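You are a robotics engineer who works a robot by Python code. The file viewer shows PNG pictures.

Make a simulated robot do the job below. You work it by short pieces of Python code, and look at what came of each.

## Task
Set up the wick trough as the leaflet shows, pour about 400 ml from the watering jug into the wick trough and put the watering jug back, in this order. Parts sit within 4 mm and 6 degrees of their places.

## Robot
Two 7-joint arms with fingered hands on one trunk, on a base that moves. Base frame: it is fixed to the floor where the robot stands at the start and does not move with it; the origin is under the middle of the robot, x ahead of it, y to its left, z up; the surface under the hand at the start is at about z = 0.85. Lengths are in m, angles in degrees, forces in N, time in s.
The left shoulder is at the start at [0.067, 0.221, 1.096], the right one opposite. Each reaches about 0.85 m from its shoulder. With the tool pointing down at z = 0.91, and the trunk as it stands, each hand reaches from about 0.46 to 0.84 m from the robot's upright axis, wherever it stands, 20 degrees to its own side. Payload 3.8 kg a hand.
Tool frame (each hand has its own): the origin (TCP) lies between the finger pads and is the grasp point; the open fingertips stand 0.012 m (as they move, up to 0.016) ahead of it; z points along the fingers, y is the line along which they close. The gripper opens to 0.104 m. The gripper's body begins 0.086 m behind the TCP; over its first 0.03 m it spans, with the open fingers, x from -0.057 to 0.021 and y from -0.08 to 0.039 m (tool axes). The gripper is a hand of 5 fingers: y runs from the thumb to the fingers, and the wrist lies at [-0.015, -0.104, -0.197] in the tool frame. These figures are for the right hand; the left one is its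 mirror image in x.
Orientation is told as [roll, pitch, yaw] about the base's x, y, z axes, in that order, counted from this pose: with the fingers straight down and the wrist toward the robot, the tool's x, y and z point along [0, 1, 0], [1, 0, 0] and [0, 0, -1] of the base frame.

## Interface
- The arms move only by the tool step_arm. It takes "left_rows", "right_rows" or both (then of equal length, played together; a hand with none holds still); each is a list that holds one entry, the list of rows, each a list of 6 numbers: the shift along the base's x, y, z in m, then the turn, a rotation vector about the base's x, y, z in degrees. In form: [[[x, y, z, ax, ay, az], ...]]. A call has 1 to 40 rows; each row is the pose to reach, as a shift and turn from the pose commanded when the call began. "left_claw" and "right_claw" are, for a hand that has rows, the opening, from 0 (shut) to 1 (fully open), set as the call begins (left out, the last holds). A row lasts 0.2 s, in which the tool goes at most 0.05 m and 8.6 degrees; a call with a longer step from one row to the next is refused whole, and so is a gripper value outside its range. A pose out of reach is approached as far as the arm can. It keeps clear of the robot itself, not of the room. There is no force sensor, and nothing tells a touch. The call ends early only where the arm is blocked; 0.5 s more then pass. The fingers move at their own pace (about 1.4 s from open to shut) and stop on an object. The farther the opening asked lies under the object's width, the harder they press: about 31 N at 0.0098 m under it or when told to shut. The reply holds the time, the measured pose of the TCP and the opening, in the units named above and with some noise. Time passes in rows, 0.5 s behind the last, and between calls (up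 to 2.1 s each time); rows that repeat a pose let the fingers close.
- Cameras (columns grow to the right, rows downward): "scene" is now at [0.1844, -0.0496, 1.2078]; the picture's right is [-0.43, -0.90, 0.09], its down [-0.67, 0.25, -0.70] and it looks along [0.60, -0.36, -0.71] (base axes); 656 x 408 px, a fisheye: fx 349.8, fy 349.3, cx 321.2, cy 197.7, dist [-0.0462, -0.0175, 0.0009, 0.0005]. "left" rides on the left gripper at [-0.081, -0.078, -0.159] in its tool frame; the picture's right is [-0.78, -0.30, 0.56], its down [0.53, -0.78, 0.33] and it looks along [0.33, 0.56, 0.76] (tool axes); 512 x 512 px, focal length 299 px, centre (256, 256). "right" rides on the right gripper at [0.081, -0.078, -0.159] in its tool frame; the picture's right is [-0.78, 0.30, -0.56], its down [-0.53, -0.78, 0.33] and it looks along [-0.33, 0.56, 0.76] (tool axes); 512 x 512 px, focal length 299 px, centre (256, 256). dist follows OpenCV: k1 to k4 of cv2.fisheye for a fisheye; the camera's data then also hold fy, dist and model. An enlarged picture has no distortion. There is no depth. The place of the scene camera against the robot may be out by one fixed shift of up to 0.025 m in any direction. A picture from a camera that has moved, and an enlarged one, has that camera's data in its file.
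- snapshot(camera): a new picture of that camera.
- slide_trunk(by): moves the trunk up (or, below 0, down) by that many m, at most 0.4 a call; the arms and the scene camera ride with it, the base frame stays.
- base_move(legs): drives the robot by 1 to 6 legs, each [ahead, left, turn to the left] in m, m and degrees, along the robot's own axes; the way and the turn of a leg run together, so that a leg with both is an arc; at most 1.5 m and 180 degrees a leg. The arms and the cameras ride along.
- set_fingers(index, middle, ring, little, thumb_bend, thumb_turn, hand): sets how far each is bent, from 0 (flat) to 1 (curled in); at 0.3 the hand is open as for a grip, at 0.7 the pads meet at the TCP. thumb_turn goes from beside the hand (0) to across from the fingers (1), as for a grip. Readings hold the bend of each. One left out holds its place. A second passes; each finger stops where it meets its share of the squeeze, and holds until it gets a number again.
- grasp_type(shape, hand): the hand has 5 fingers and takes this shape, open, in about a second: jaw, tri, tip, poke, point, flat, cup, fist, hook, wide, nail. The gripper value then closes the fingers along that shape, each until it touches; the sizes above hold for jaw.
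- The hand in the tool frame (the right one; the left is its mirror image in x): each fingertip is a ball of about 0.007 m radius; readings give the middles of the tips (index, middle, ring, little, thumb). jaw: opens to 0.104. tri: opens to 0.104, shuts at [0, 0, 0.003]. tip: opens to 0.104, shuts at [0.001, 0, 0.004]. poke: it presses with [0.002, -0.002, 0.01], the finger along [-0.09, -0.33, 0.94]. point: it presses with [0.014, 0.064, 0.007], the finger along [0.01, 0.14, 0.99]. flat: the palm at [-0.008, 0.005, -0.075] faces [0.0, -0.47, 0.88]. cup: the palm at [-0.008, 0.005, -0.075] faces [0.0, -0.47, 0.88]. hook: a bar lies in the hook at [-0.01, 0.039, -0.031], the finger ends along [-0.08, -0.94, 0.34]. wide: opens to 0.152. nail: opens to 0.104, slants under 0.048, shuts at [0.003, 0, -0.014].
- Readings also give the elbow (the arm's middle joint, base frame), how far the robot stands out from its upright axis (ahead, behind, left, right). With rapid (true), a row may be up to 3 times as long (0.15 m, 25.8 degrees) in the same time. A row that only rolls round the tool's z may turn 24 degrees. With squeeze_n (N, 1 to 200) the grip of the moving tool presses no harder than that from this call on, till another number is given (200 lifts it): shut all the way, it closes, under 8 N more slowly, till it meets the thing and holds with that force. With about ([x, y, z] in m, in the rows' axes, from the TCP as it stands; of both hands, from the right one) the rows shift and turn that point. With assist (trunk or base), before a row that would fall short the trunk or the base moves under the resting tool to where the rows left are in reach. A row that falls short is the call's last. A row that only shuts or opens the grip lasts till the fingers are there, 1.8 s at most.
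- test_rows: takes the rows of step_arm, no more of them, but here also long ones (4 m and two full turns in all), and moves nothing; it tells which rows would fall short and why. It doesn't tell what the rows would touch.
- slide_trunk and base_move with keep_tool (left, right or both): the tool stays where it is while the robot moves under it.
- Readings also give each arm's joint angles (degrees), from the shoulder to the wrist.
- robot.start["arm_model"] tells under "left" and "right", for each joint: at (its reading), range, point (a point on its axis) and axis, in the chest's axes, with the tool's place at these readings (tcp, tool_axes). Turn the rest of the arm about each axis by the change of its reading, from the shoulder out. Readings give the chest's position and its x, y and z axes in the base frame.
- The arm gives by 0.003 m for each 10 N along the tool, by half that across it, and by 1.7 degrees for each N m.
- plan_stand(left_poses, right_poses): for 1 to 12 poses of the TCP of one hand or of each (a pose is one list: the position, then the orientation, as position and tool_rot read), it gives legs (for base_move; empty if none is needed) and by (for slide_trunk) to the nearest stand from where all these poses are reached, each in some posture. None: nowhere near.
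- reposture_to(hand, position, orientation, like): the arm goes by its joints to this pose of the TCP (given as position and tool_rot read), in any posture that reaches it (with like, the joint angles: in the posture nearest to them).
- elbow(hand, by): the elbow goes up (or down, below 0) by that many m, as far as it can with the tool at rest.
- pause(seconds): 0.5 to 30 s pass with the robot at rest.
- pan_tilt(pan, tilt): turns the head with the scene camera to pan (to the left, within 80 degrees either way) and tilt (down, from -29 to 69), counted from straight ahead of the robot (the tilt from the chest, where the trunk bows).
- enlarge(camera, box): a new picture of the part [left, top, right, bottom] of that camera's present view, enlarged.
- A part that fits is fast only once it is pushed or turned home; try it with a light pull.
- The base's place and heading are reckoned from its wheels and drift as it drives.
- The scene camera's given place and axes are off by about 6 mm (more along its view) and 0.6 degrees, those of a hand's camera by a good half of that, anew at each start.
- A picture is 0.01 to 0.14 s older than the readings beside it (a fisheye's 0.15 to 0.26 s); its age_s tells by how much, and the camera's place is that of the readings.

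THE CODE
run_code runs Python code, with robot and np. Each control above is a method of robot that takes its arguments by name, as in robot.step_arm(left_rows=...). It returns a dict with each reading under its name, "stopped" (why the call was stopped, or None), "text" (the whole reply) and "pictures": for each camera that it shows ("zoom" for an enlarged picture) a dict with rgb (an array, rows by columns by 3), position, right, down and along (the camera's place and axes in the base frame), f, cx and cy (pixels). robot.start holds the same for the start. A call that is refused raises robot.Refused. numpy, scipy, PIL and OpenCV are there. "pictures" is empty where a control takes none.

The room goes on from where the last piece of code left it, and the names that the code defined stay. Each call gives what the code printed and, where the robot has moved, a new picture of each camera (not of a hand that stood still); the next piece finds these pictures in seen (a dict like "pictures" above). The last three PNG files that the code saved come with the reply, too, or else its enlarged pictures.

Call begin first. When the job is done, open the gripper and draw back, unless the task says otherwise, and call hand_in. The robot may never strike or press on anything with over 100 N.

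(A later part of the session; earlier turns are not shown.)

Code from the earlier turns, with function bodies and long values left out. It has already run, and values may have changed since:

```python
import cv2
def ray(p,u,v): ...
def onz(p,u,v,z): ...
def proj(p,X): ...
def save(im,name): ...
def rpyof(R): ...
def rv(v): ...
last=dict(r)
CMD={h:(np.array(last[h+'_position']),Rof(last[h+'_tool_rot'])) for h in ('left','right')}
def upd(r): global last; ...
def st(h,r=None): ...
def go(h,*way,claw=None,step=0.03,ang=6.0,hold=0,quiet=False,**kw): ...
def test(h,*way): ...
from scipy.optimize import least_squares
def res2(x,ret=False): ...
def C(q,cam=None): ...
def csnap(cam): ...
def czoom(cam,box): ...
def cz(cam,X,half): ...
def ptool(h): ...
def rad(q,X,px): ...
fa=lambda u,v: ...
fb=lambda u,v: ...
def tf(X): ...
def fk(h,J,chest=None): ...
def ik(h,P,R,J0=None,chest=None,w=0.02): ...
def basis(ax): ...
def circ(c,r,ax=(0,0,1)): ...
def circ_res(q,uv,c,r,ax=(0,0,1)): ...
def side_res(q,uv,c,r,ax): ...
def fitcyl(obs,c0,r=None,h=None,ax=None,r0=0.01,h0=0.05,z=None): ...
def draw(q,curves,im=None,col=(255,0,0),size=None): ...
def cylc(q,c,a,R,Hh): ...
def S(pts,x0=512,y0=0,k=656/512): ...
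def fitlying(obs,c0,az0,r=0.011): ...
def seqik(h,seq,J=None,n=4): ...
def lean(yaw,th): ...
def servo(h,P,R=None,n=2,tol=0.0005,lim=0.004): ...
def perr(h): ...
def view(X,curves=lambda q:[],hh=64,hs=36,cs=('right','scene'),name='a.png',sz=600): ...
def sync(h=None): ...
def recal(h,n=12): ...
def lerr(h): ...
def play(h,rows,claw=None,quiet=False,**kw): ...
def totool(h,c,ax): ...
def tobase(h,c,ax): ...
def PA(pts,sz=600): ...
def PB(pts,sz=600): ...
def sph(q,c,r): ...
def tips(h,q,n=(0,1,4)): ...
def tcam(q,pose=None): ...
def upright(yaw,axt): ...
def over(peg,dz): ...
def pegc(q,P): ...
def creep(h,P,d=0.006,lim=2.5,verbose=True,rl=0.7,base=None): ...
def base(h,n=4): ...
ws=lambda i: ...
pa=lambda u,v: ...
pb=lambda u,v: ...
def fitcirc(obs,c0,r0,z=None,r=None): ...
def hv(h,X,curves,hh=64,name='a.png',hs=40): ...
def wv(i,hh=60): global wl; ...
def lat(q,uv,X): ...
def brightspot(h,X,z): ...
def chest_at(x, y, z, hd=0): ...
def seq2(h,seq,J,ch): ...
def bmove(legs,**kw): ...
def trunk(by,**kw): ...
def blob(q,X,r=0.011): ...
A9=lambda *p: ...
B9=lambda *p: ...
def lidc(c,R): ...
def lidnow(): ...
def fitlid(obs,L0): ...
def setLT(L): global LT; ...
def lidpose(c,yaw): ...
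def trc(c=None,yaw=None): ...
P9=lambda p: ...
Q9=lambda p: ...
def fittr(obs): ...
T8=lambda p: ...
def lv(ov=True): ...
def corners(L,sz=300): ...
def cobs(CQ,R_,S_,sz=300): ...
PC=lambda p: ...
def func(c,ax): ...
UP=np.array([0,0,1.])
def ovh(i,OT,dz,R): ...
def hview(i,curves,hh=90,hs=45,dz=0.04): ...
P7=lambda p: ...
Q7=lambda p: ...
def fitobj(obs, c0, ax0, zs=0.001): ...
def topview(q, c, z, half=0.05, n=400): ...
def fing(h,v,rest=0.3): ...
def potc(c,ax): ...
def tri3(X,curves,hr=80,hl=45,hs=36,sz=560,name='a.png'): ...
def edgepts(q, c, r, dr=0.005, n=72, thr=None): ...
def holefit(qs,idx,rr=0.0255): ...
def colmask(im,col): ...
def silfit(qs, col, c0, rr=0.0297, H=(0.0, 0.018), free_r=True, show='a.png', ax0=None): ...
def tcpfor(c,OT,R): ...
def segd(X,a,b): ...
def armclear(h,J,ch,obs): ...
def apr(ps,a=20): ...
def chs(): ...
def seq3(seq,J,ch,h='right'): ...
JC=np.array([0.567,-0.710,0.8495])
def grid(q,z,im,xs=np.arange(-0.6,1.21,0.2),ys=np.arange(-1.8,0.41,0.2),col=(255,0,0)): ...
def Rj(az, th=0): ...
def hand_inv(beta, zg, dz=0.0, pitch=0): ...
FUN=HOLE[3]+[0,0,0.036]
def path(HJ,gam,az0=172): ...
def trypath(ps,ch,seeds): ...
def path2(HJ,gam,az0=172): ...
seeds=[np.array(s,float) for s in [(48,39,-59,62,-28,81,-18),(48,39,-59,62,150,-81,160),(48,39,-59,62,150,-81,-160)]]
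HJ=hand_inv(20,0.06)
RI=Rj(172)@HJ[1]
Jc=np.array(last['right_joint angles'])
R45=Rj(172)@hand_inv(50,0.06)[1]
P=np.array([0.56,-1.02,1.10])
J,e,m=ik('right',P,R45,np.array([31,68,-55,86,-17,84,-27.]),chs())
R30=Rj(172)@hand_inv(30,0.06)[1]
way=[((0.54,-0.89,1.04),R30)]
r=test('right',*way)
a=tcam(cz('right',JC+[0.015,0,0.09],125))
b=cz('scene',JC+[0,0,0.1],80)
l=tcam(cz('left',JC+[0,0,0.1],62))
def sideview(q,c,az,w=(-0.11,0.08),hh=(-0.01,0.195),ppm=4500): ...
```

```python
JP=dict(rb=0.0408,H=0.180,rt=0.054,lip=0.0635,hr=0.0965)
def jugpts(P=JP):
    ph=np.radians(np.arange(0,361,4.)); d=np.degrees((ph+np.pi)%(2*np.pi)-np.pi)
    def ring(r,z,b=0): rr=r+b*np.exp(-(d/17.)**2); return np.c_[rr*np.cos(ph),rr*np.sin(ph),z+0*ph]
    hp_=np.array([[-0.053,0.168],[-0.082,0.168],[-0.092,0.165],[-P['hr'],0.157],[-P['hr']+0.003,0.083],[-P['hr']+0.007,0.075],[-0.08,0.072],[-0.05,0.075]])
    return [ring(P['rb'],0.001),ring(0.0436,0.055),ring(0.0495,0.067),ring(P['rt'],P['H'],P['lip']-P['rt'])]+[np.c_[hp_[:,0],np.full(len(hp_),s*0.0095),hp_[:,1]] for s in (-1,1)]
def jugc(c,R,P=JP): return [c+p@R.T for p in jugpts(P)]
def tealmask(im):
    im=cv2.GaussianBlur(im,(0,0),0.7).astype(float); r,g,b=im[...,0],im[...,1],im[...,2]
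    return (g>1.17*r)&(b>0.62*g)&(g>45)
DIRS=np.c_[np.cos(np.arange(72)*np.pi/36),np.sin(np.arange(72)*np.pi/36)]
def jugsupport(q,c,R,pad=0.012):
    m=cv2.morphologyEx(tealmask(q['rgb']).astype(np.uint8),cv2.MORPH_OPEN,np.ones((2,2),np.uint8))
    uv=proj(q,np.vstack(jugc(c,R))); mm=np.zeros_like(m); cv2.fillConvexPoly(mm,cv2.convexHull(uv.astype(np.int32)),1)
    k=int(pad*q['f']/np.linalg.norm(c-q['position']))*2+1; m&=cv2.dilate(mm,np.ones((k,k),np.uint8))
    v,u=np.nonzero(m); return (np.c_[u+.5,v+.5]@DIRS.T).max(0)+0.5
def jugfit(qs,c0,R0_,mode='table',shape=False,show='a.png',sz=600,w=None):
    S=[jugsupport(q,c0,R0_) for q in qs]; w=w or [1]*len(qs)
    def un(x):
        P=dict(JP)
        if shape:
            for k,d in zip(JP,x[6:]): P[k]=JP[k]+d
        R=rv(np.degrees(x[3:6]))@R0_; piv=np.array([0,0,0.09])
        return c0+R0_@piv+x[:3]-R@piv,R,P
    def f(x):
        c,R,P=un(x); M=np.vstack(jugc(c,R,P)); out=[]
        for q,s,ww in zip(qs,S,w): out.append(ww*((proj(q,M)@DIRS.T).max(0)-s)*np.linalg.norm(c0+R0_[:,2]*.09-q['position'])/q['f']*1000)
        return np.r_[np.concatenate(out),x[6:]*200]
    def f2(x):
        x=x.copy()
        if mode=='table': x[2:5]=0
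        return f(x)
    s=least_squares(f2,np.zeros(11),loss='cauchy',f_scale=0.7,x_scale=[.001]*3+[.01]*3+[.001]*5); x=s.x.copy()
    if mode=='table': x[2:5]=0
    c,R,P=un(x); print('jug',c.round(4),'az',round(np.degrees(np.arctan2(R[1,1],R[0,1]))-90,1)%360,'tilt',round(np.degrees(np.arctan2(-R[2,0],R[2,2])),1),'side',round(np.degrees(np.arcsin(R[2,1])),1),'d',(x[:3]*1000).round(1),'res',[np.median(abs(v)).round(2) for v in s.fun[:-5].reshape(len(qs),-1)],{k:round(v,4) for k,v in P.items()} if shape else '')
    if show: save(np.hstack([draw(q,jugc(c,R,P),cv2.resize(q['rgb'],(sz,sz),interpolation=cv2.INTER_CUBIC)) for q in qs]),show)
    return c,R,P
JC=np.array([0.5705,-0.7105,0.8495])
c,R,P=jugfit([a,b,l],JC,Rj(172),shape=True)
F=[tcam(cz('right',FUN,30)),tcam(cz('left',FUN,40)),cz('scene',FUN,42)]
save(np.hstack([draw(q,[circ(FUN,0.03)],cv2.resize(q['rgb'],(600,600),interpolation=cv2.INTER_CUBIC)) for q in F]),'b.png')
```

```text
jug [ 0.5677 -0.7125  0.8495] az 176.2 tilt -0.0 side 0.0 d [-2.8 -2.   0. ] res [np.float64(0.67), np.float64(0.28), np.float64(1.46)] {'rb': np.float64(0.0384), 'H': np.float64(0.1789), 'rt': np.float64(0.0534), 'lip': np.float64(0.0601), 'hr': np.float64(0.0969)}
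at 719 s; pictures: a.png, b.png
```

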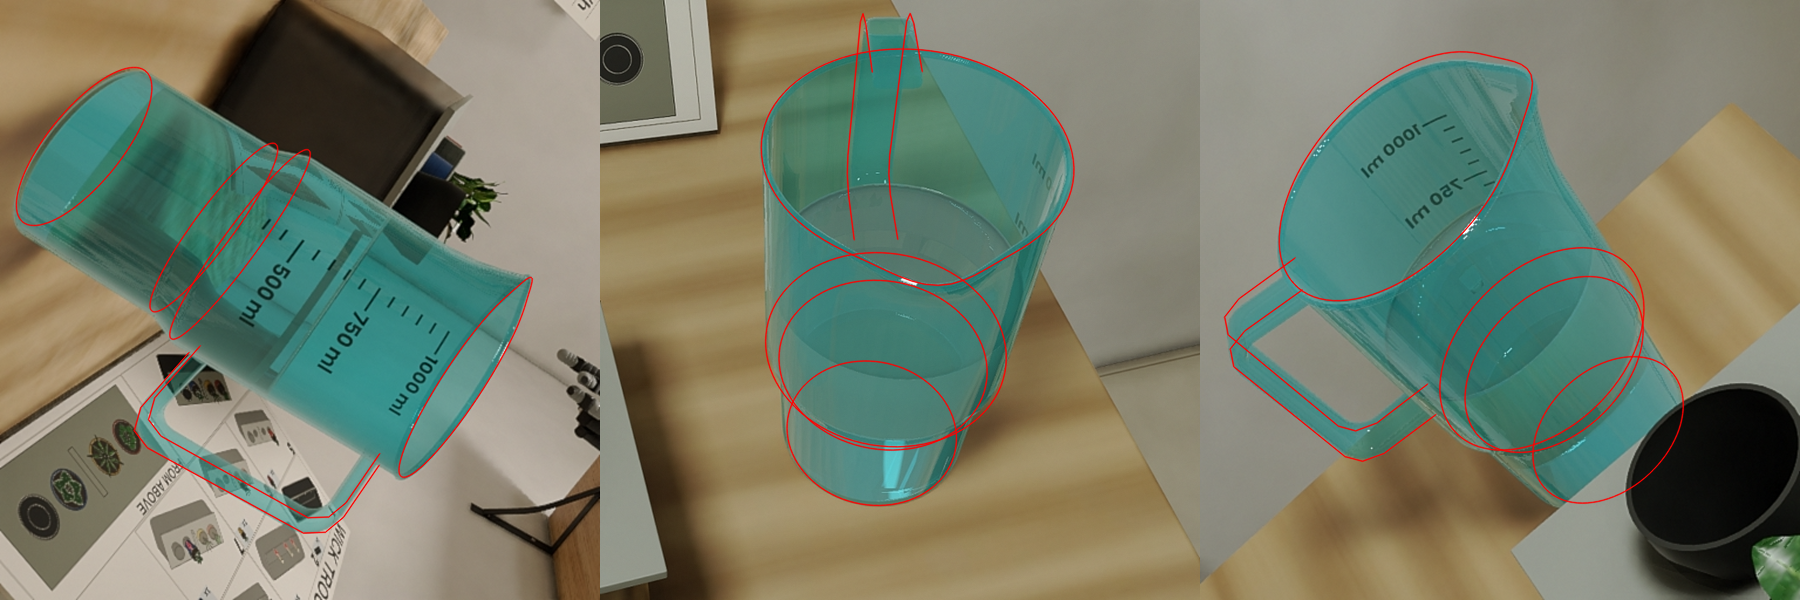

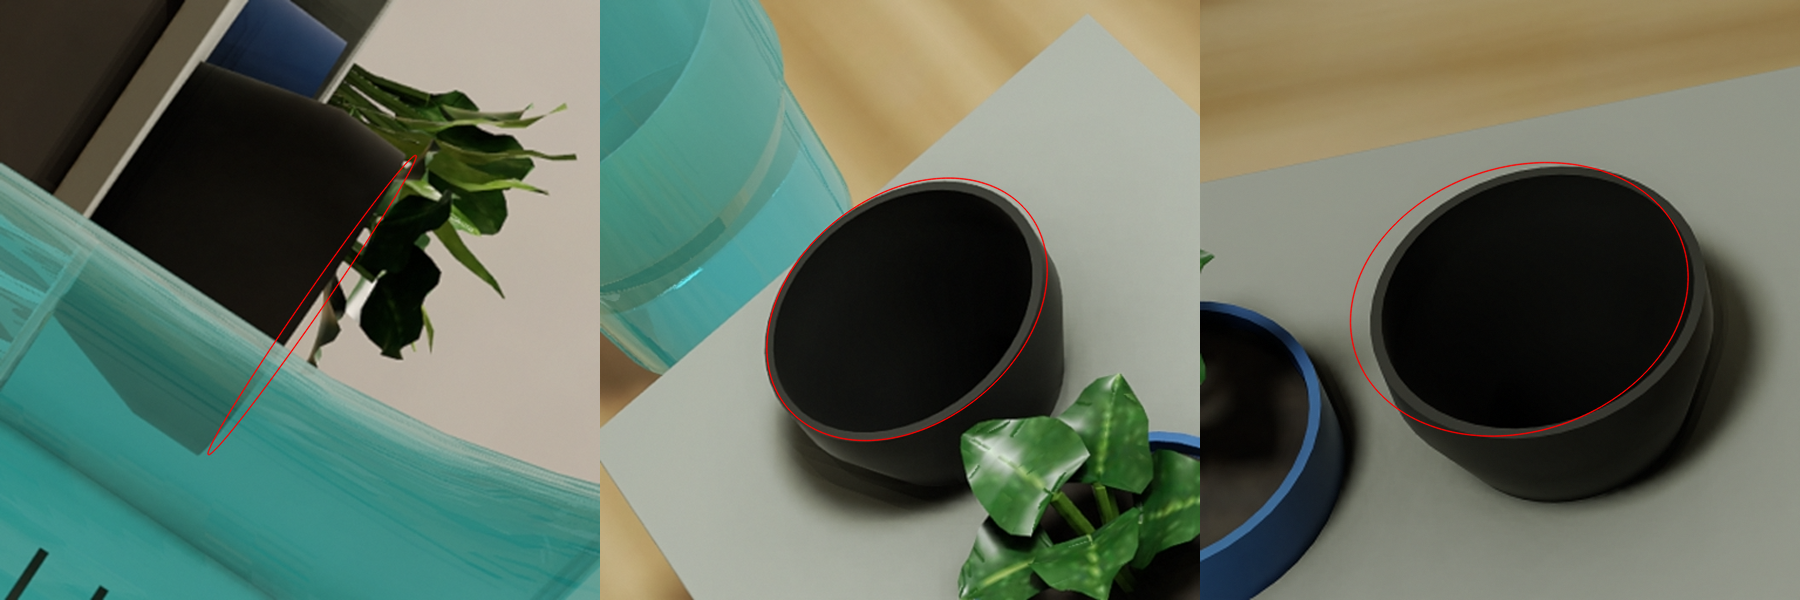

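```python
JP=dict(rb=0.0408,H=0.1795,rt=0.0538,lip=0.0622,hr=0.0965)
JC=np.array([0.5692,-0.7115,0.8495]); AZ0=175.5
FUN=np.array([0.5168,-0.5455,0.9895])
s=csnap('scene'); LF=[onz(s,118,191,0.8495),onz(s,314,163.5,0.8495),onz(s,303,13,1.118),onz(s,97,41,1.118)]; print(np.round(LF,3))
print('table',onz(s,454,308,0.8495).round(3),onz(s,339,83,0.8495).round(3),'lid',[onz(s,*p,0.9545).round(3) for p in [(277,198),(300,287),(49,323)]])
# volume model
zz=np.arange(0.003,0.1795,0.0005)+0.00025
rin=np.interp(zz,[0,0.055,0.067,0.1795],[0.0408,0.0436,0.0495,0.0538])-0.0024
print('marks',[round((np.pi*rin**2*0.0005)[zz<h].sum()*1e6) for h in (0.0758,0.0893,0.1095,0.1226,0.155)])
def vol(th,head=0,lip=0.0622-0.0015,H=0.1795):
    t=np.radians(th); s0=lip-((H-zz)*np.cos(t)+head)/np.sin(t)   # water where s>s0
    x=np.clip(s0/rin,-1,1); A=rin**2*(np.arccos(x)-x*np.sqrt(1-x*x))
    bump=0.0084*np.clip((zz-0.14)/0.0395,0,1)**2*0.026*(x<1)
    return (A+bump).sum()*0.0005*1e6
print([(th,round(vol(th))) for th in range(44,80,2)])
print([round(vol(60,h)) for h in (0,0.001,0.002,0.004)])
# sphere model of the hand in tool frame (right)
def handsph(op=0.09):
    d=(op-0.09)/2; S=[]
    for x,dz,dd in [(0.008,0,0),(-0.010,0,0),(-0.028,-0.003,0.005),(-0.044,-0.017,0.005)]:
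        ch=np.array([[0.036,-0.082+dz*.4,.011],[0.058+.5*(d+dd),-0.040+dz*.7,.010],[0.060+.8*(d+dd),-0.015+dz,.009],[0.052+d+dd,0.004+dz,.007]])
        for i in range(3):
            for f in (0,.33,.66,1): y,z,r=ch[i]*(1-f)+ch[i+1]*f; S.append(([x,y,z],r,'fing'))
    for y,z,r in [(-0.052-d,0.003,.008),(-0.062-d,-0.022,.01),(-0.058-d*.6,-0.05,.012),(-0.045,-0.08,.018)]: S.append(([0,y,z],r,'thumb'))
    for x in (0.003,-0.018,-0.038):
        for y,z in [(0.018,-0.093),(-0.01,-0.105),(-0.04,-0.118)]: S.append(([x,y,z],0.02,'palm'))
    S+= [([-0.015,-0.06,-0.138],0.036,'wr'),([-0.015,-0.085,-0.17],0.04,'wr'),([-0.015,-0.104,-0.197],0.048,'wr'),([0.085,-0.084,-0.168],0.026,'cam'),([0.045,-0.09,-0.175],0.012,'cam')]
    return np.array([s[0] for s in S]),np.array([s[1] for s in S]),[s[2] for s in S]
def jugsurf():
    pts=[]
    for z in np.linspace(0,0.1795,37):
        ph=np.radians(np.arange(0,360,8.)); d=np.degrees((ph+np.pi)%(2*np.pi)-np.pi)
        r=np.interp(z,[0,0.055,0.067,0.1795],[0.0408,0.0436,0.0495,0.0538])+0.0084*np.clip((z-0.14)/0.0395,0,1)**2*np.exp(-(d/17.)**2)
        pts.append(np.c_[r*np.cos(ph),r*np.sin(ph),z+0*ph])
    return np.vstack(pts+jugpts()[4:])
JS=jugsurf()
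def dbox(X,c,R,h): q=np.abs((X-c)@R)-h; return np.linalg.norm(np.maximum(q,0),axis=1)+np.minimum(q.max(1),0)
RLID=rv([0,0,-80.6]); LCN=FUN-RLID[:,0]*0.1255; LCN[2]=0.9545
e1=LF[1]-LF[0]; e1/=np.linalg.norm(e1); e2=(LF[2]+LF[3]-LF[0]-LF[1]); e2-=e1*(e1@e2); L2=np.linalg.norm(e2)/2; e2/=np.linalg.norm(e2)
RT_=rv([0,0,9.4]); TC=np.array([0.443,-0.848,0.83])+RT_@[0.33,0.7,0]
def obst(X):
    rho=np.hypot(X[:,0]-FUN[0],X[:,1]-FUN[1]); qf=np.c_[rho-0.03,X[:,2]-FUN[2]]
    return {'lid':dbox(X,LCN-[0,0,0.002],RLID,[0.1855,0.0735,0.002]),'trough':dbox(X,LCN-[0,0,0.054],RLID,[0.18,0.068,0.051]),'table':dbox(X,TC,RT_,[0.33,0.7,0.0195]),
     'leaf':dbox(X,np.mean(LF,0),np.c_[e1,e2,np.cross(e1,e2)],[np.linalg.norm(LF[1]-LF[0])/2,L2/2,0.003]),'fun':np.linalg.norm(np.maximum(qf,0),axis=1)+np.minimum(qf.max(1),0),
     'blue':np.linalg.norm(X-(LCN+RLID[:,0]*0.0525+[0,0,0.035]),axis=1)-0.03}
def clear(c,R,HJ,op=0.09,jug=True):
    P,Q=c+R@HJ[0],R@HJ[1]; S,r,nm=handsph(op); o=obst(P+S@Q.T); out={}
    oj=obst(c+JS@R.T)
    for k in o:
        d=o[k]-r; i=d.argmin(); b=(d[i],nm[i])
        if jug and oj[k].min()<b[0]: b=(oj[k].min(),'jug')
        if b[0]<0.05: out[k]=(int(round(b[0]*1000)),b[1])
    return out
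LIP=np.array([0.0622,0,0.1795])
def pourpose(th,hgt,back,gam=175.5,side=0):
    R=Rj(gam,th); L=FUN+[0,0,hgt]-Rj(gam)[:,0]*back+Rj(gam)[:,1]*side; return L-R@LIP,R
for beta,zg in [(10,0.04),(10,0.034),(20,0.04)]:
    HJ=hand_inv(beta,zg,0.013); print(beta,zg,'pick',clear(JC,Rj(AZ0),HJ,0.15,False))
    for th,hg,bk in [(40,0.05,0.02),(47,0.04,0.016),(52,0.032,0.016),(58,0.02,0.014),(65,0.015,0.012),(74,0.015,0.012)]:
        print('   ',th,hg,bk,clear(*pourpose(th,hg,bk),HJ))
```

```text
[[ 0.736 -0.237  0.85 ]
 [ 0.772 -0.655  0.85 ]
 [ 0.893 -0.645  1.118]
 [ 0.941 -0.192  1.118]]
table [ 0.445 -0.845  0.85 ] [ 1.082 -0.743  0.85 ] lid [array([ 0.596, -0.592,  0.954]), array([ 0.457, -0.617,  0.954]), array([ 0.391, -0.254,  0.954])]
marks [397, 493, 640, 738, 992]
[(44, 734), (46, 702), (48, 669), (50, 635), (52, 599), (54, 561), (56, 521), (58, 478), (60, 431), (62, 381), (64, 329), (66, 278), (68, 229), (70, 183), (72, 140), (74, 100), (76, 65), (78, 36)]
[431, 444, 457, 484]
10 0.04 pick {'table': (17, 'palm')}
    40 0.05 0.02 {'lid': (-1, 'fing'), 'trough': (2, 'fing'), 'fun': (35, 'jug')}
    47 0.04 0.016 {'lid': (-3, 'fing'), 'trough': (1, 'fing'), 'fun': (29, 'jug')}
    52 0.032 0.016 {'lid': (-2, 'fing'), 'trough': (4, 'fing'), 'fun': (25, 'jug'), 'blue': (46, 'jug')}
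    58 0.02 0.014 {'lid': (0, 'fing'), 'trough': (6, 'fing'), 'fun': (16, 'jug'), 'blue': (37, 'jug')}
    65 0.015 0.012 {'lid': (5, 'fing'), 'trough': (11, 'fing'), 'fun': (13, 'jug'), 'blue': (33, 'jug')}
    74 0.015 0.012 {'lid': (18, 'fing'), 'trough': (24, 'fing'), 'fun': (15, 'jug'), 'blue': (32, 'jug')}
10 0.034 pick {'table': (11, 'palm')}
    40 0.05 0.02 {'lid': (-5, 'fing'), 'trough': (-1, 'fing'), 'fun': (35, 'jug')}
    47 0.04 0.016 {'lid': (-5, 'fing'), 'trough': (2, 'fing'), 'fun': (29, 'jug')}
    52 0.032 0.016 {'lid': (1, 'fing'), 'trough': (7, 'fing'), 'fun': (25, 'jug'), 'blue': (46, 'jug')}
    58 0.02 0.014 {'lid': (5, 'fing'), 'trough': (10, 'fing'), 'fun': (16, 'jug'), 'blue': (37, 'jug')}
    65 0.015 0.012 {'lid': (9, 'fing'), 'trough': (15, 'fing'), 'fun': (13, 'jug'), 'blue': (33, 'jug')}
    74 0.015 0.012 {'lid': (21, 'fing'), 'trough': (27, 'fing'), 'fun': (15, 'jug'), 'blue': (32, 'jug')}
20 0.04 pick {'table': (17, 'palm')}
    40 0.05 0.02 {'lid': (-3, 'fing'), 'trough': (0, 'fing'), 'table': (49, 'cam'), 'fun': (35, 'jug')}
    47 0.04 0.016 {'lid': (-6, 'fing'), 'trough': (-1, 'fing'), 'fun': (29, 'jug')}
    52 0.032 0.016 {'lid': (-3, 'fing'), 'trough': (3, 'fing'), 'fun': (25, 'jug'), 'blue': (46, 'jug')}
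    58 0.02 0.014 {'lid': (-1, 'fing'), 'trough': (5, 'fing'), 'fun': (16, 'jug'), 'blue': (37, 'jug')}
    65 0.015 0.012 {'lid': (4, 'fing'), 'trough': (10, 'fing'), 'fun': (13, 'jug'), 'blue': (33, 'jug')}
    74 0.015 0.012 {'lid': (17, 'fing'), 'trough': (23, 'fing'), 'fun': (15, 'jug'), 'blue': (32, 'jug')}
at 719 s; pictures: none, as the robot has not moved
```

```python
def minh(th,HJ,gam,back=0.013,need=6):
    for hg in np.arange(0.008,0.09,0.002):
        cl=clear(*pourpose(th,hg,back,gam),HJ)
        if all(v[0]>=need for v in cl.values()): return int(round(hg*1000))
for beta,zg,pt in [(10,0.04,0),(0,0.04,0),(0,0.03,8),(-10,0.04,0)]:
    HJ=hand_inv(beta,zg,0.013,pt); print(beta,zg,pt,clear(JC,Rj(AZ0),HJ,0.15,False),(Rj(AZ0)@HJ[1])[:,2].round(2))
    for gam in (185,175,160,135,120,110,100):
        print('   ',gam,[minh(th,HJ,gam) for th in (49,55,61,67)])
```

```text
10 0.04 0 {'table': (17, 'palm')} [0.25 0.97 0.  ]
    185 [46, 10, 8, 8]
    175 [48, 38, 26, 8]
    160 [56, 44, 30, 20]
    135 [42, 22, 8, 8]
    120 [14, 10, 8, 8]
    110 [14, 10, 8, 8]
    100 [14, 10, 8, 8]
0 0.04 0 {'table': (17, 'palm')} [0.08 1.   0.  ]
    185 [42, 10, 8, 8]
    175 [44, 34, 22, 8]
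    160 [54, 40, 28, 18]
    135 [28, 10, 8, 8]
    120 [14, 10, 8, 8]
    110 [14, 10, 8, 8]
    100 [14, 10, 8, 8]
0 0.03 8 {'table': (13, 'fing')} [ 0.08  0.99 -0.14]
    185 [14, 10, 8, 8]
    175 [46, 32, 8, 8]
    160 [56, 40, 28, 12]
    135 [18, 10, 8, 8]
    120 [14, 10, 8, 8]
    110 [14, 10, 8, 8]
    100 [14, 10, 8, 8]
-10 0.04 0 {'table': (17, 'palm')} [-0.1  1.   0. ]
    185 [36, 10, 8, 8]
    175 [40, 30, 14, 8]
    160 [54, 40, 20, 8]
    135 [18, 10, 8, 8]
    120 [14, 10, 8, 8]
    110 [14, 10, 8, 8]
    100 [14, 10, 8, 8]
at 719 s; pictures: none, as the robot has not moved
```

```python
def path3(HJ,gam):
    out=[]
    def add(c,R): out.append((c+R@HJ[0],R@HJ[1]))
    R0_=Rj(AZ0); add(JC-R0_@HJ[1][:,2]*0.11,R0_); add(JC-R0_@HJ[1][:,2]*0.06,R0_); add(JC,R0_); add(JC+[0,0,0.06],R0_); add(JC+[0,0,0.10],R0_)
    for f in (0.25,0.5,0.75,1): add(JC+[0,0,0.10],Rj(AZ0+(gam-AZ0)*f,20*f))
    for th,hg,bk in [(30,0.06,0.05),(40,0.035,0.025),(48,0.02,0.013),(58,0.016,0.013),(70,0.015,0.012)]: add(*pourpose(th,hg,bk,gam))
    return out
np.set_printoptions(linewidth=200)
for beta in (5,15):
  HJ=hand_inv(beta,0.04,0.013)
  for bx,by,hd,z in [(0.128,-0.603,0,1.21),(0.08,-0.603,0,1.21),(0.128,-0.55,-10,1.21),(0.128,-0.603,0,1.28)]:
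    ch=chest_at(bx,by,z,hd); b=trypath(path3(HJ,118),ch,[seeds[0]])
    print(beta,(bx,by,hd,z),None if b is None else b[0])
    if b: print('     ',[b[1][i].round().astype(int).tolist() for i in (0,2,4,6,8,9,11,13)])
```

```text
5 (0.128, -0.603, 0, 1.21) 7.3
      [[64, 47, -95, 52, -13, 108, -37], [52, 38, -70, 57, -28, 98, -24], [57, 48, -67, 76, -23, 92, -12], [44, 67, -62, 106, -19, 51, -22], [26, 73, -52, 129, -15, 5, -35], [48, 70, -75, 122, -21, 2, -35], [78, 68, -105, 128, -8, -14, -55], [102, 66, -119, 136, 14, -31, -82]]
5 (0.08, -0.603, 0, 1.21) None
5 (0.128, -0.55, -10, 1.21) None
5 (0.128, -0.603, 0, 1.28) None
15 (0.128, -0.603, 0, 1.21) 7.8
      [[40, 56, -61, 69, -24, 96, -27], [43, 44, -61, 69, -29, 86, -21], [47, 53, -57, 85, -25, 81, -10], [29, 69, -50, 113, -18, 39, -25], [7, 66, -37, 133, -20, -5, -39], [22, 63, -51, 125, -20, -7, -46], [36, 64, -66, 129, -16, -20, -64], [52, 67, -75, 136, -1, -35, -89]]
15 (0.08, -0.603, 0, 1.21) 14.2
      [[53, 48, -74, 53, -20, 101, -29], [50, 34, -62, 52, -30, 93, -21], [53, 44, -58, 71, -26, 87, -9], [36, 61, -51, 103, -23, 43, -19], [26, 64, -51, 124, -26, -4, -27], [38, 60, -63, 116, -28, -4, -33], [55, 61, -82, 120, -20, -17, -51], [76, 63, -96, 127, -2, -31, -79]]
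15 (0.128, -0.55, -10, 1.21) 7.5
      [[64, 41, -94, 47, -12, 108, -35], [55, 31, -71, 50, -28, 98, -24], [60, 42, -68, 70, -24, 92, -11], [46, 61, -62, 102, -21, 50, -21], [29, 66, -55, 125, -21, 5, -32], [40, 61, -66, 117, -27, 4, -35], [60, 62, -88, 121, -25, -10, -47], [87, 63, -109, 129, -7, -23, -73]]
15 (0.128, -0.603, 0, 1.28) 11.2
      [[47, 41, -83, 40, -16, 104, -41], [44, 28, -67, 39, -30, 97, -33], [45, 44, -64, 68, -26, 86, -19], [26, 60, -55, 99, -19, 45, -32], [1, 54, -38, 119, -20, 4, -49], [11, 51, -47, 110, -25, 2, -52], [21, 54, -60, 114, -27, -11, -62], [38, 61, -73, 124, -14, -28, -84]]
at 719 s; pictures: none, as the robot has not moved
```

```python
a2=tcam(csnap('right'))
def tri2(obs):
    A=np.zeros((3,3)); bb=np.zeros(3)
    for q,(u,v) in obs:
        d=np.ravel(ray(q,u,v))[-3:]; d=d/np.linalg.norm(d); M=np.eye(3)-np.outer(d,d); A+=M; bb+=M@q['position']
    return np.linalg.solve(A,bb)
tr_=tri2([(a2,(107.5,471)),(s,(303,13))]); print('leaflet top right',tr_)
LF[2]=tr_; LF[3]=LF[0]+LF[2]-LF[1]
e1=LF[1]-LF[0]; e1/=np.linalg.norm(e1); e2=(LF[2]-LF[1]); e2-=e1*(e1@e2); L2=np.linalg.norm(e2); e2/=np.linalg.norm(e2)
R0J=Rj(AZ0)
def gpose(beta,back,zg=0.036,pt=4,c=None):
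    H=hand_inv(beta,zg,0.012,pt); Q=R0J@H[1]; return (JC if c is None else c)+R0J@H[0]-Q[:,2]*back,Q
P1,Q1=gpose(22,0.13); P2,Q2=gpose(16,0.08)
way=[(P1+[0,0,0.06],Q1),(P1,Q1,0.012),(P2,Q2,0.01)]
r=test('right',*[w[:2] for w in way],gpose(8,0.02),gpose(8,0))
for be,bk in [(22,0.13),(16,0.08),(8,0.02),(8,0)]:
    P_,Q_=gpose(be,bk); print(clear(JC,R0J,(R0J.T@(P_-JC),R0J.T@Q_),0.15,False))
if 'every row' in r['text']:
    go('right',*way,step=0.02,ang=4,claw=0.95,hold=2)
    qs=[tcam(csnap('right')),cz('scene',JC+[0,-0.03,0.07],90),tcam(cz('left',JC+[0,0,0.1],70))]
    save(np.hstack([draw(q,jugc(JC,R0J),cv2.resize(q['rgb'],(640,640),interpolation=cv2.INTER_CUBIC)) for q in qs]),'a.png')
```

```text
leaflet top right [ 0.9097 -0.6462  1.113 ]
every row is in reach
right fingertips at the last pose, as now bent (base frame): [[0.489, -0.696, 0.88], [0.489, -0.693, 0.897], [0.487, -0.696, 0.914], [0.49, -0.716, 0.933], [0.651, -0.732, 0.885]]
{'table': (28, 'fing')}
{'table': (25, 'fing')}
{'table': (20, 'palm')}
{'table': (19, 'palm')}
right pos [0.5458, -0.7742, 0.8911] rot [-85.7, -0.4, 159.5] w 0.1435 err mm [0.4 0.8 0.9] J [42.4, 54.1, -64.2, 72.3, -25.6, 88.7, -22.6] elb [0.2891, -1.0485, 1.0725] stop None t 723.0
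at 723 s; pictures: scene, right, a.png
```

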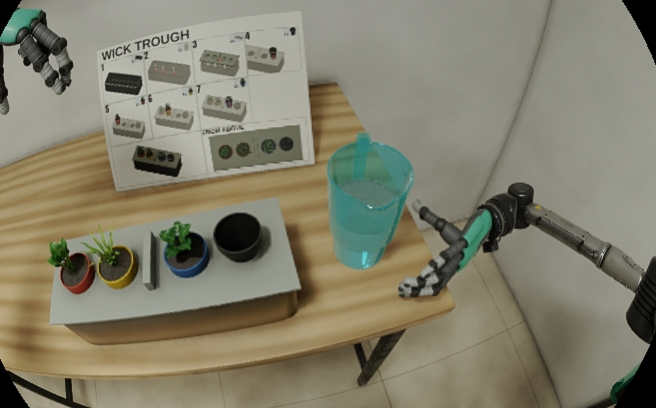

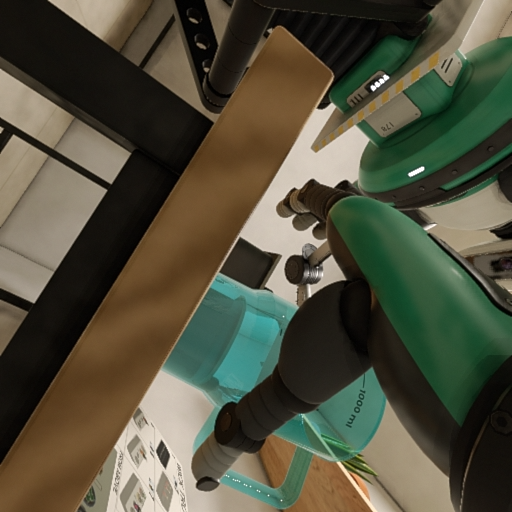

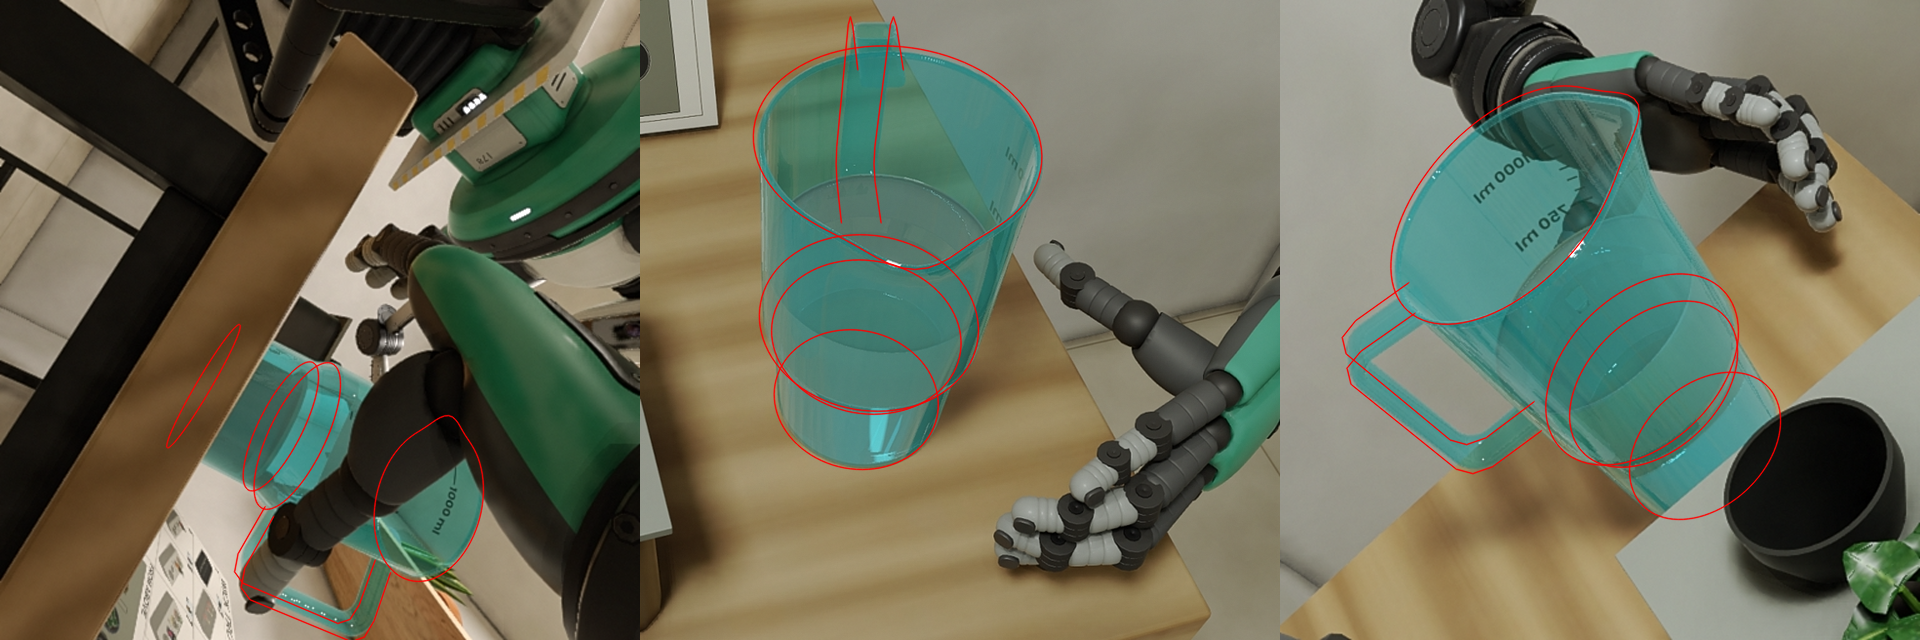

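```python
go('right',gpose(11,0.05),step=0.008,ang=2,hold=1); go('right',gpose(8,0.03),step=0.006,ang=2,hold=1)
B=base('right',2)
ok=creep('right',gpose(8,0.0)[0],d=0.006,base=B,rl=0.6,lim=2.8)
def jv(c,R,X=None,name='a.png',hs=90,hl=70,extra=[],ov=True):
    X=c+R@[0,0,0.08] if X is None else X
    qs=[tcam(csnap('right')),cz('scene',X,hs),tcam(cz('left',X,hl))]
    save(np.hstack([draw(q,(jugc(c,R) if ov else [])+extra,cv2.resize(q['rgb'],(640,640),interpolation=cv2.INTER_CUBIC)) for q in qs]),name); return qs
qs=jv(JC,R0J); st('right')
```

```text
right pos [0.56, -0.7475, 0.888] rot [-85.8, -0.4, 164.4] w 0.1435 err mm [ 0.9  0.5 -0.2] J [46.7, 46.3, -65.7, 64.8, -29.0, 93.4, -21.4] elb [0.3189, -1.0202, 1.0605] stop None t 724.3
right pos [0.5671, -0.7301, 0.8864] rot [-85.8, -0.4, 167.4] w 0.1435 err mm [ 1.8 -1.1 -0.4] J [49.0, 41.7, -66.5, 60.6, -30.6, 95.7, -20.9] elb [0.3327, -1.003, 1.0543] stop None t 725.8
   [ 0.5666 -0.7232  0.8863] de [0.9 1.4 0.9] dr [ 0.02  0.02 -0.11] w 0.1435
   [ 0.5679 -0.7173  0.8859] de [ 0.2  1.4 -1. ] dr [-0.01  0.15 -0.13] w 0.1435
   [ 0.5692 -0.7115  0.8855] de [-0.1  1.5 -0.4] dr [-0.03  0.12 -0.11] w 0.1435
   [ 0.5705 -0.7057  0.8851] de [-1.2  0.8  0.4] dr [ 0.04  0.14 -0.12] w 0.1435
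   [ 0.5718 -0.6998  0.8847] de [0.5 0.6 0.4] dr [ 0.04  0.1  -0.07] w 0.1435
right pos [0.5738, -0.7, 0.8843] rot [-85.8, -0.5, 167.4] w 0.1435 err mm [ 2.  -0.2 -0.4] J [49.5, 38.3, -66.8, 60.1, -31.4, 93.1, -19.8] elb [0.3406, -0.9884, 1.0487] stop None t 729.1
at 729 s; pictures: scene, right, a.png
```

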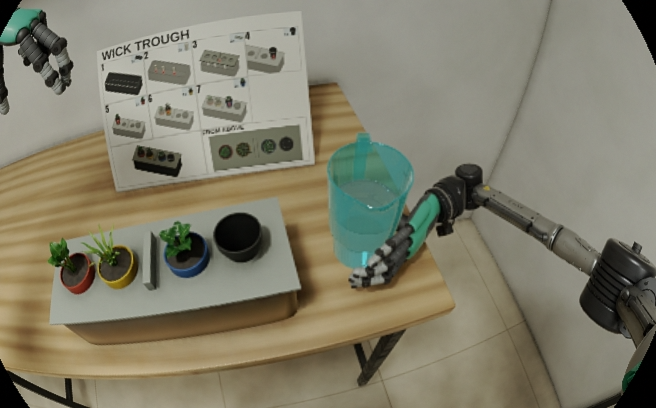

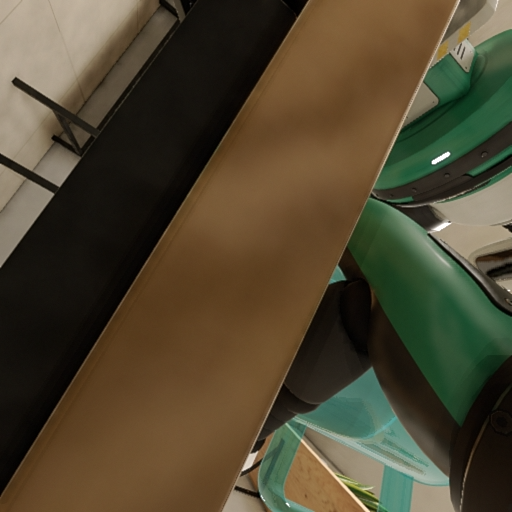

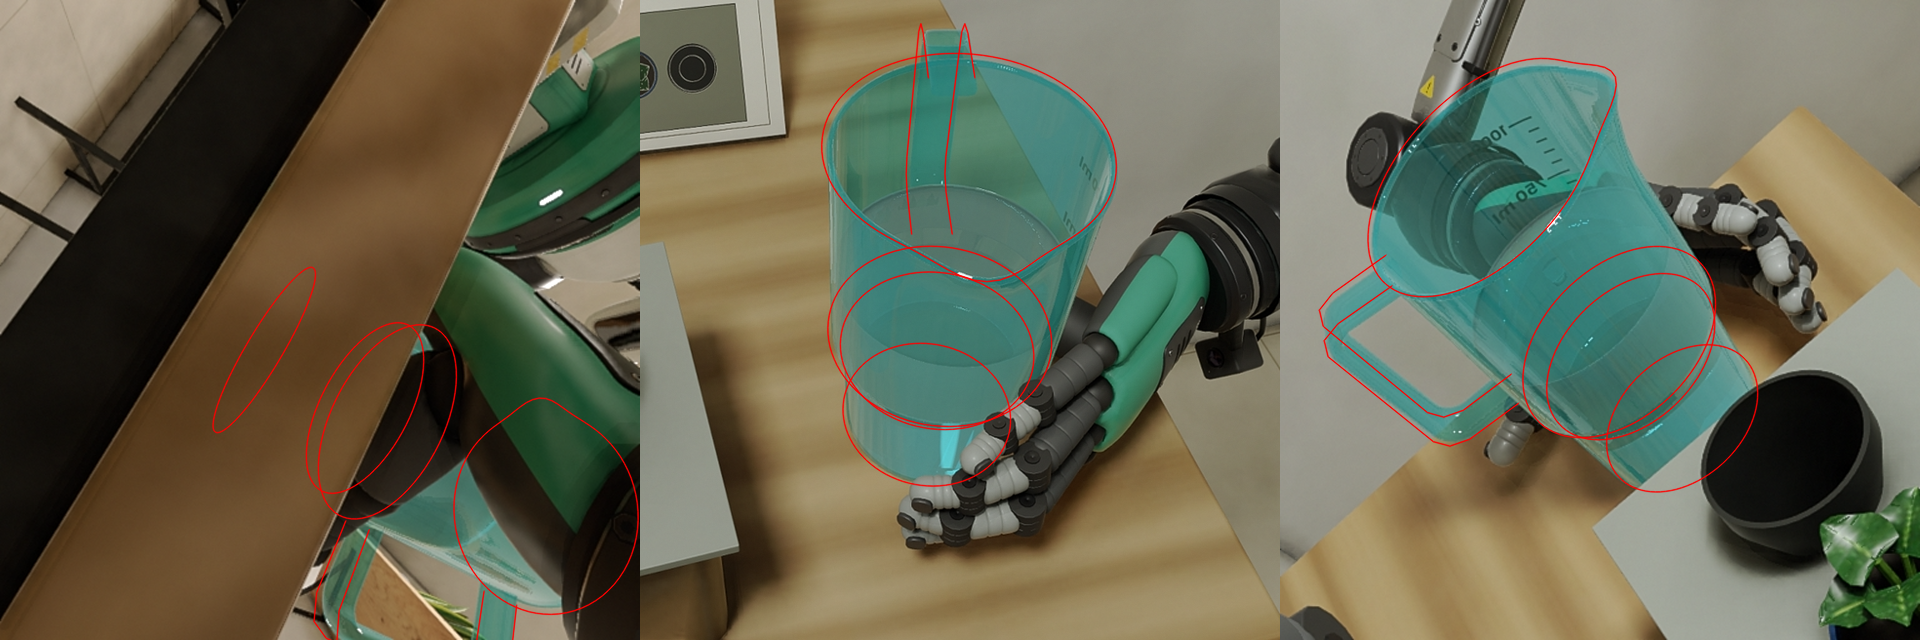

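```python
go('right',(CMD['right'][0]-[0.001,0,0],None),claw=0.72,hold=4)
print(last['right_fingertips'],last['right_bend'])
qs=jv(JC,R0J,name='b.png')
go('right',(None,None),claw=0.0,hold=8,squeeze_n=12)
print(last['right_fingertips'],last['right_bend'])
qs=jv(JC,R0J)
```

```text
right pos [0.571, -0.699, 0.8855] rot [-85.9, -0.4, 167.4] w 0.1093 err mm [0.2 0.8 0.8] J [49.4, 38.5, -66.8, 60.4, -31.4, 93.0, -19.9] elb [0.3425, -0.9874, 1.0529] stop None t 731.2
[[0.0057, 0.0611, 0.0007], [-0.0112, 0.0621, 0.003], [-0.0265, 0.0626, -0.0012], [-0.0424, 0.0606, -0.0223], [-0.0001, -0.0624, 0.0003]] [0.29, 0.29, 0.28, 0.27, 0.38, 0.97]
right pos [0.571, -0.6992, 0.8857] rot [-86.1, 0.1, 167.6] w 0.0865 err mm [0.2 0.6 1. ] J [49.5, 38.3, -66.8, 60.1, -31.7, 93.4, -20.3] elb [0.3421, -0.9886, 1.0523] stop None t 733.6
[[0.0057, 0.0414, 0.0044], [-0.0108, 0.041, 0.0041], [-0.027, 0.0472, 0.0012], [-0.0432, 0.059, -0.0193], [0.0014, -0.0567, 0.0026]] [0.44, 0.44, 0.4, 0.28, 0.33, 0.97]
at 734 s; pictures: scene, right, b.png, a.png
```

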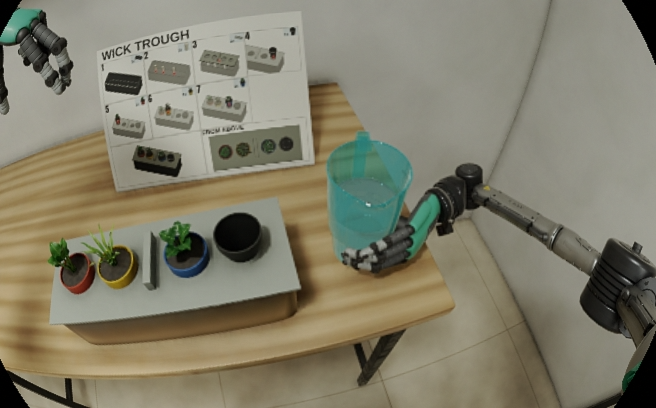

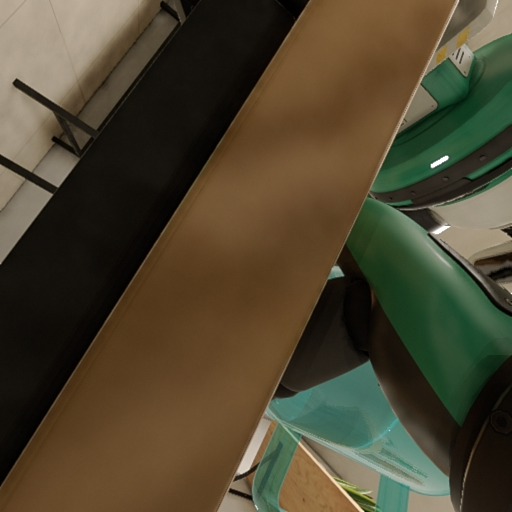

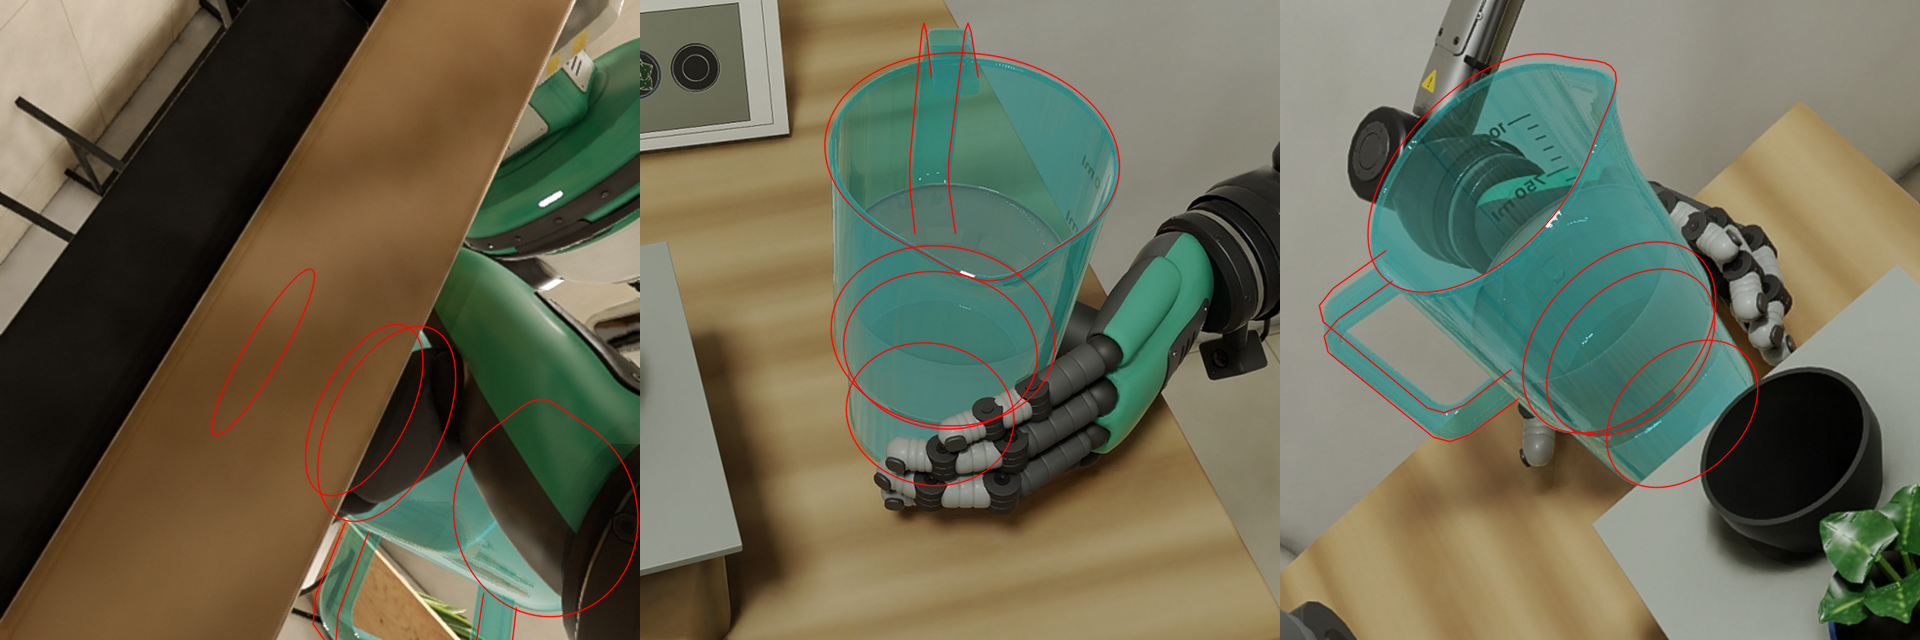

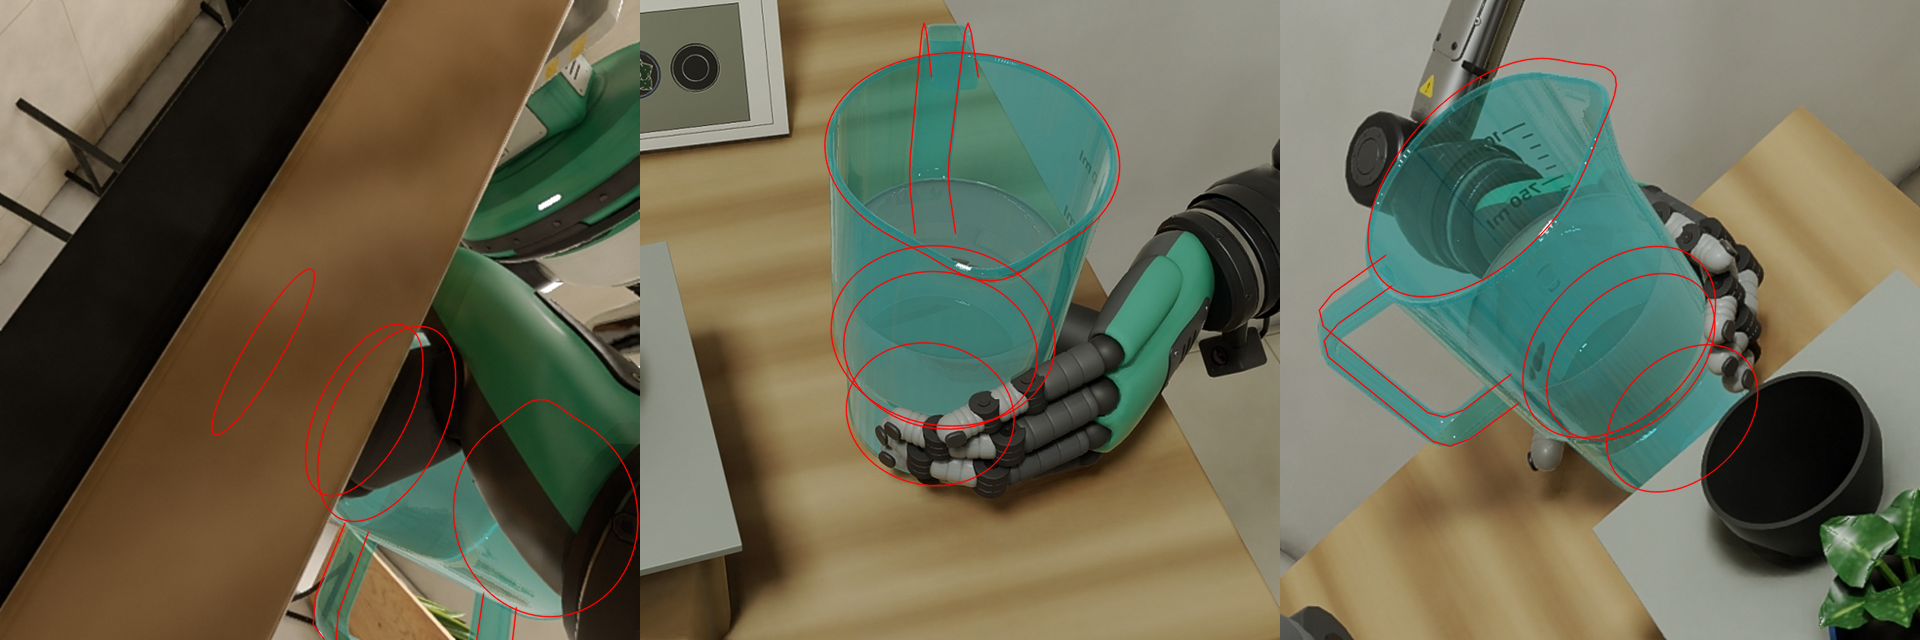

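```python
go('right',(None,None),claw=0.0,hold=6,squeeze_n=40)
print(last['right_fingertips'],last['right_bend'])
qs=jv(JC,R0J,name='b.png'); q0=qs
c1,R1,_=jugfit(qs[1:],JC+[0.003,0,0],R0J,mode='free',show=None)
P=CMD['right'][0].copy()
go('right',(P+[0,0,0.008],None),step=0.002,hold=1); go('right',(P+[0,0,0.018],None),step=0.003,hold=3)
print(last['right_fingertips'],last['right_bend'])
qs=jv(c1+[0,0,0.016],R1)
c2,R2_,_=jugfit(qs[1:],c1+[0,0,0.016],R1,mode='free',show=None)
```

```text
right pos [0.5715, -0.6993, 0.8856] rot [-86.3, 0.1, 167.7] w 0.0877 err mm [0.7 0.5 0.9] J [49.6, 38.3, -66.8, 60.0, -31.7, 93.5, -20.5] elb [0.3386, -0.9856, 1.0486] stop None t 735.2
[[0.0051, 0.0392, 0.0042], [-0.0108, 0.041, 0.0041], [-0.0283, 0.0463, 0.0007], [-0.0434, 0.058, -0.0191], [0.0012, -0.0519, 0.0031]] [0.44, 0.44, 0.4, 0.29, 0.33, 0.98]
jug [ 0.5742 -0.715   0.8464] az 174.5 tilt 0.2 side 0.9 d [ 1.8 -2.1 -3.1] res [np.float64(0.5), np.float64(0.54)] 
right pos [0.5711, -0.699, 0.8908] rot [-86.0, -0.4, 167.6] w 0.0877 err mm [ 0.3  0.8 -1.9] J [49.6, 39.2, -66.6, 61.6, -31.3, 93.1, -19.2] elb [0.3392, -0.9906, 1.0505] stop None t 736.3
right pos [0.5711, -0.6996, 0.902] rot [-86.1, -0.4, 167.6] w 0.0877 err mm [ 0.3  0.2 -0.7] J [49.9, 40.4, -66.1, 64.1, -30.9, 92.4, -17.7] elb [0.3394, -0.9961, 1.0569] stop None t 738.0
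[[0.0061, 0.0402, 0.0041], [-0.0108, 0.041, 0.0041], [-0.0275, 0.0478, 0.0001], [-0.0417, 0.0583, -0.0197], [0.0002, -0.0521, 0.0029]] [0.44, 0.44, 0.4, 0.28, 0.33, 0.99]
jug [ 0.572  -0.7155  0.8641] az 175.0 tilt 0.1 side 2.4 d [-1.8  1.9  1.7] res [np.float64(0.62), np.float64(0.35)]
at 738 s; pictures: scene, right, b.png, a.png
```

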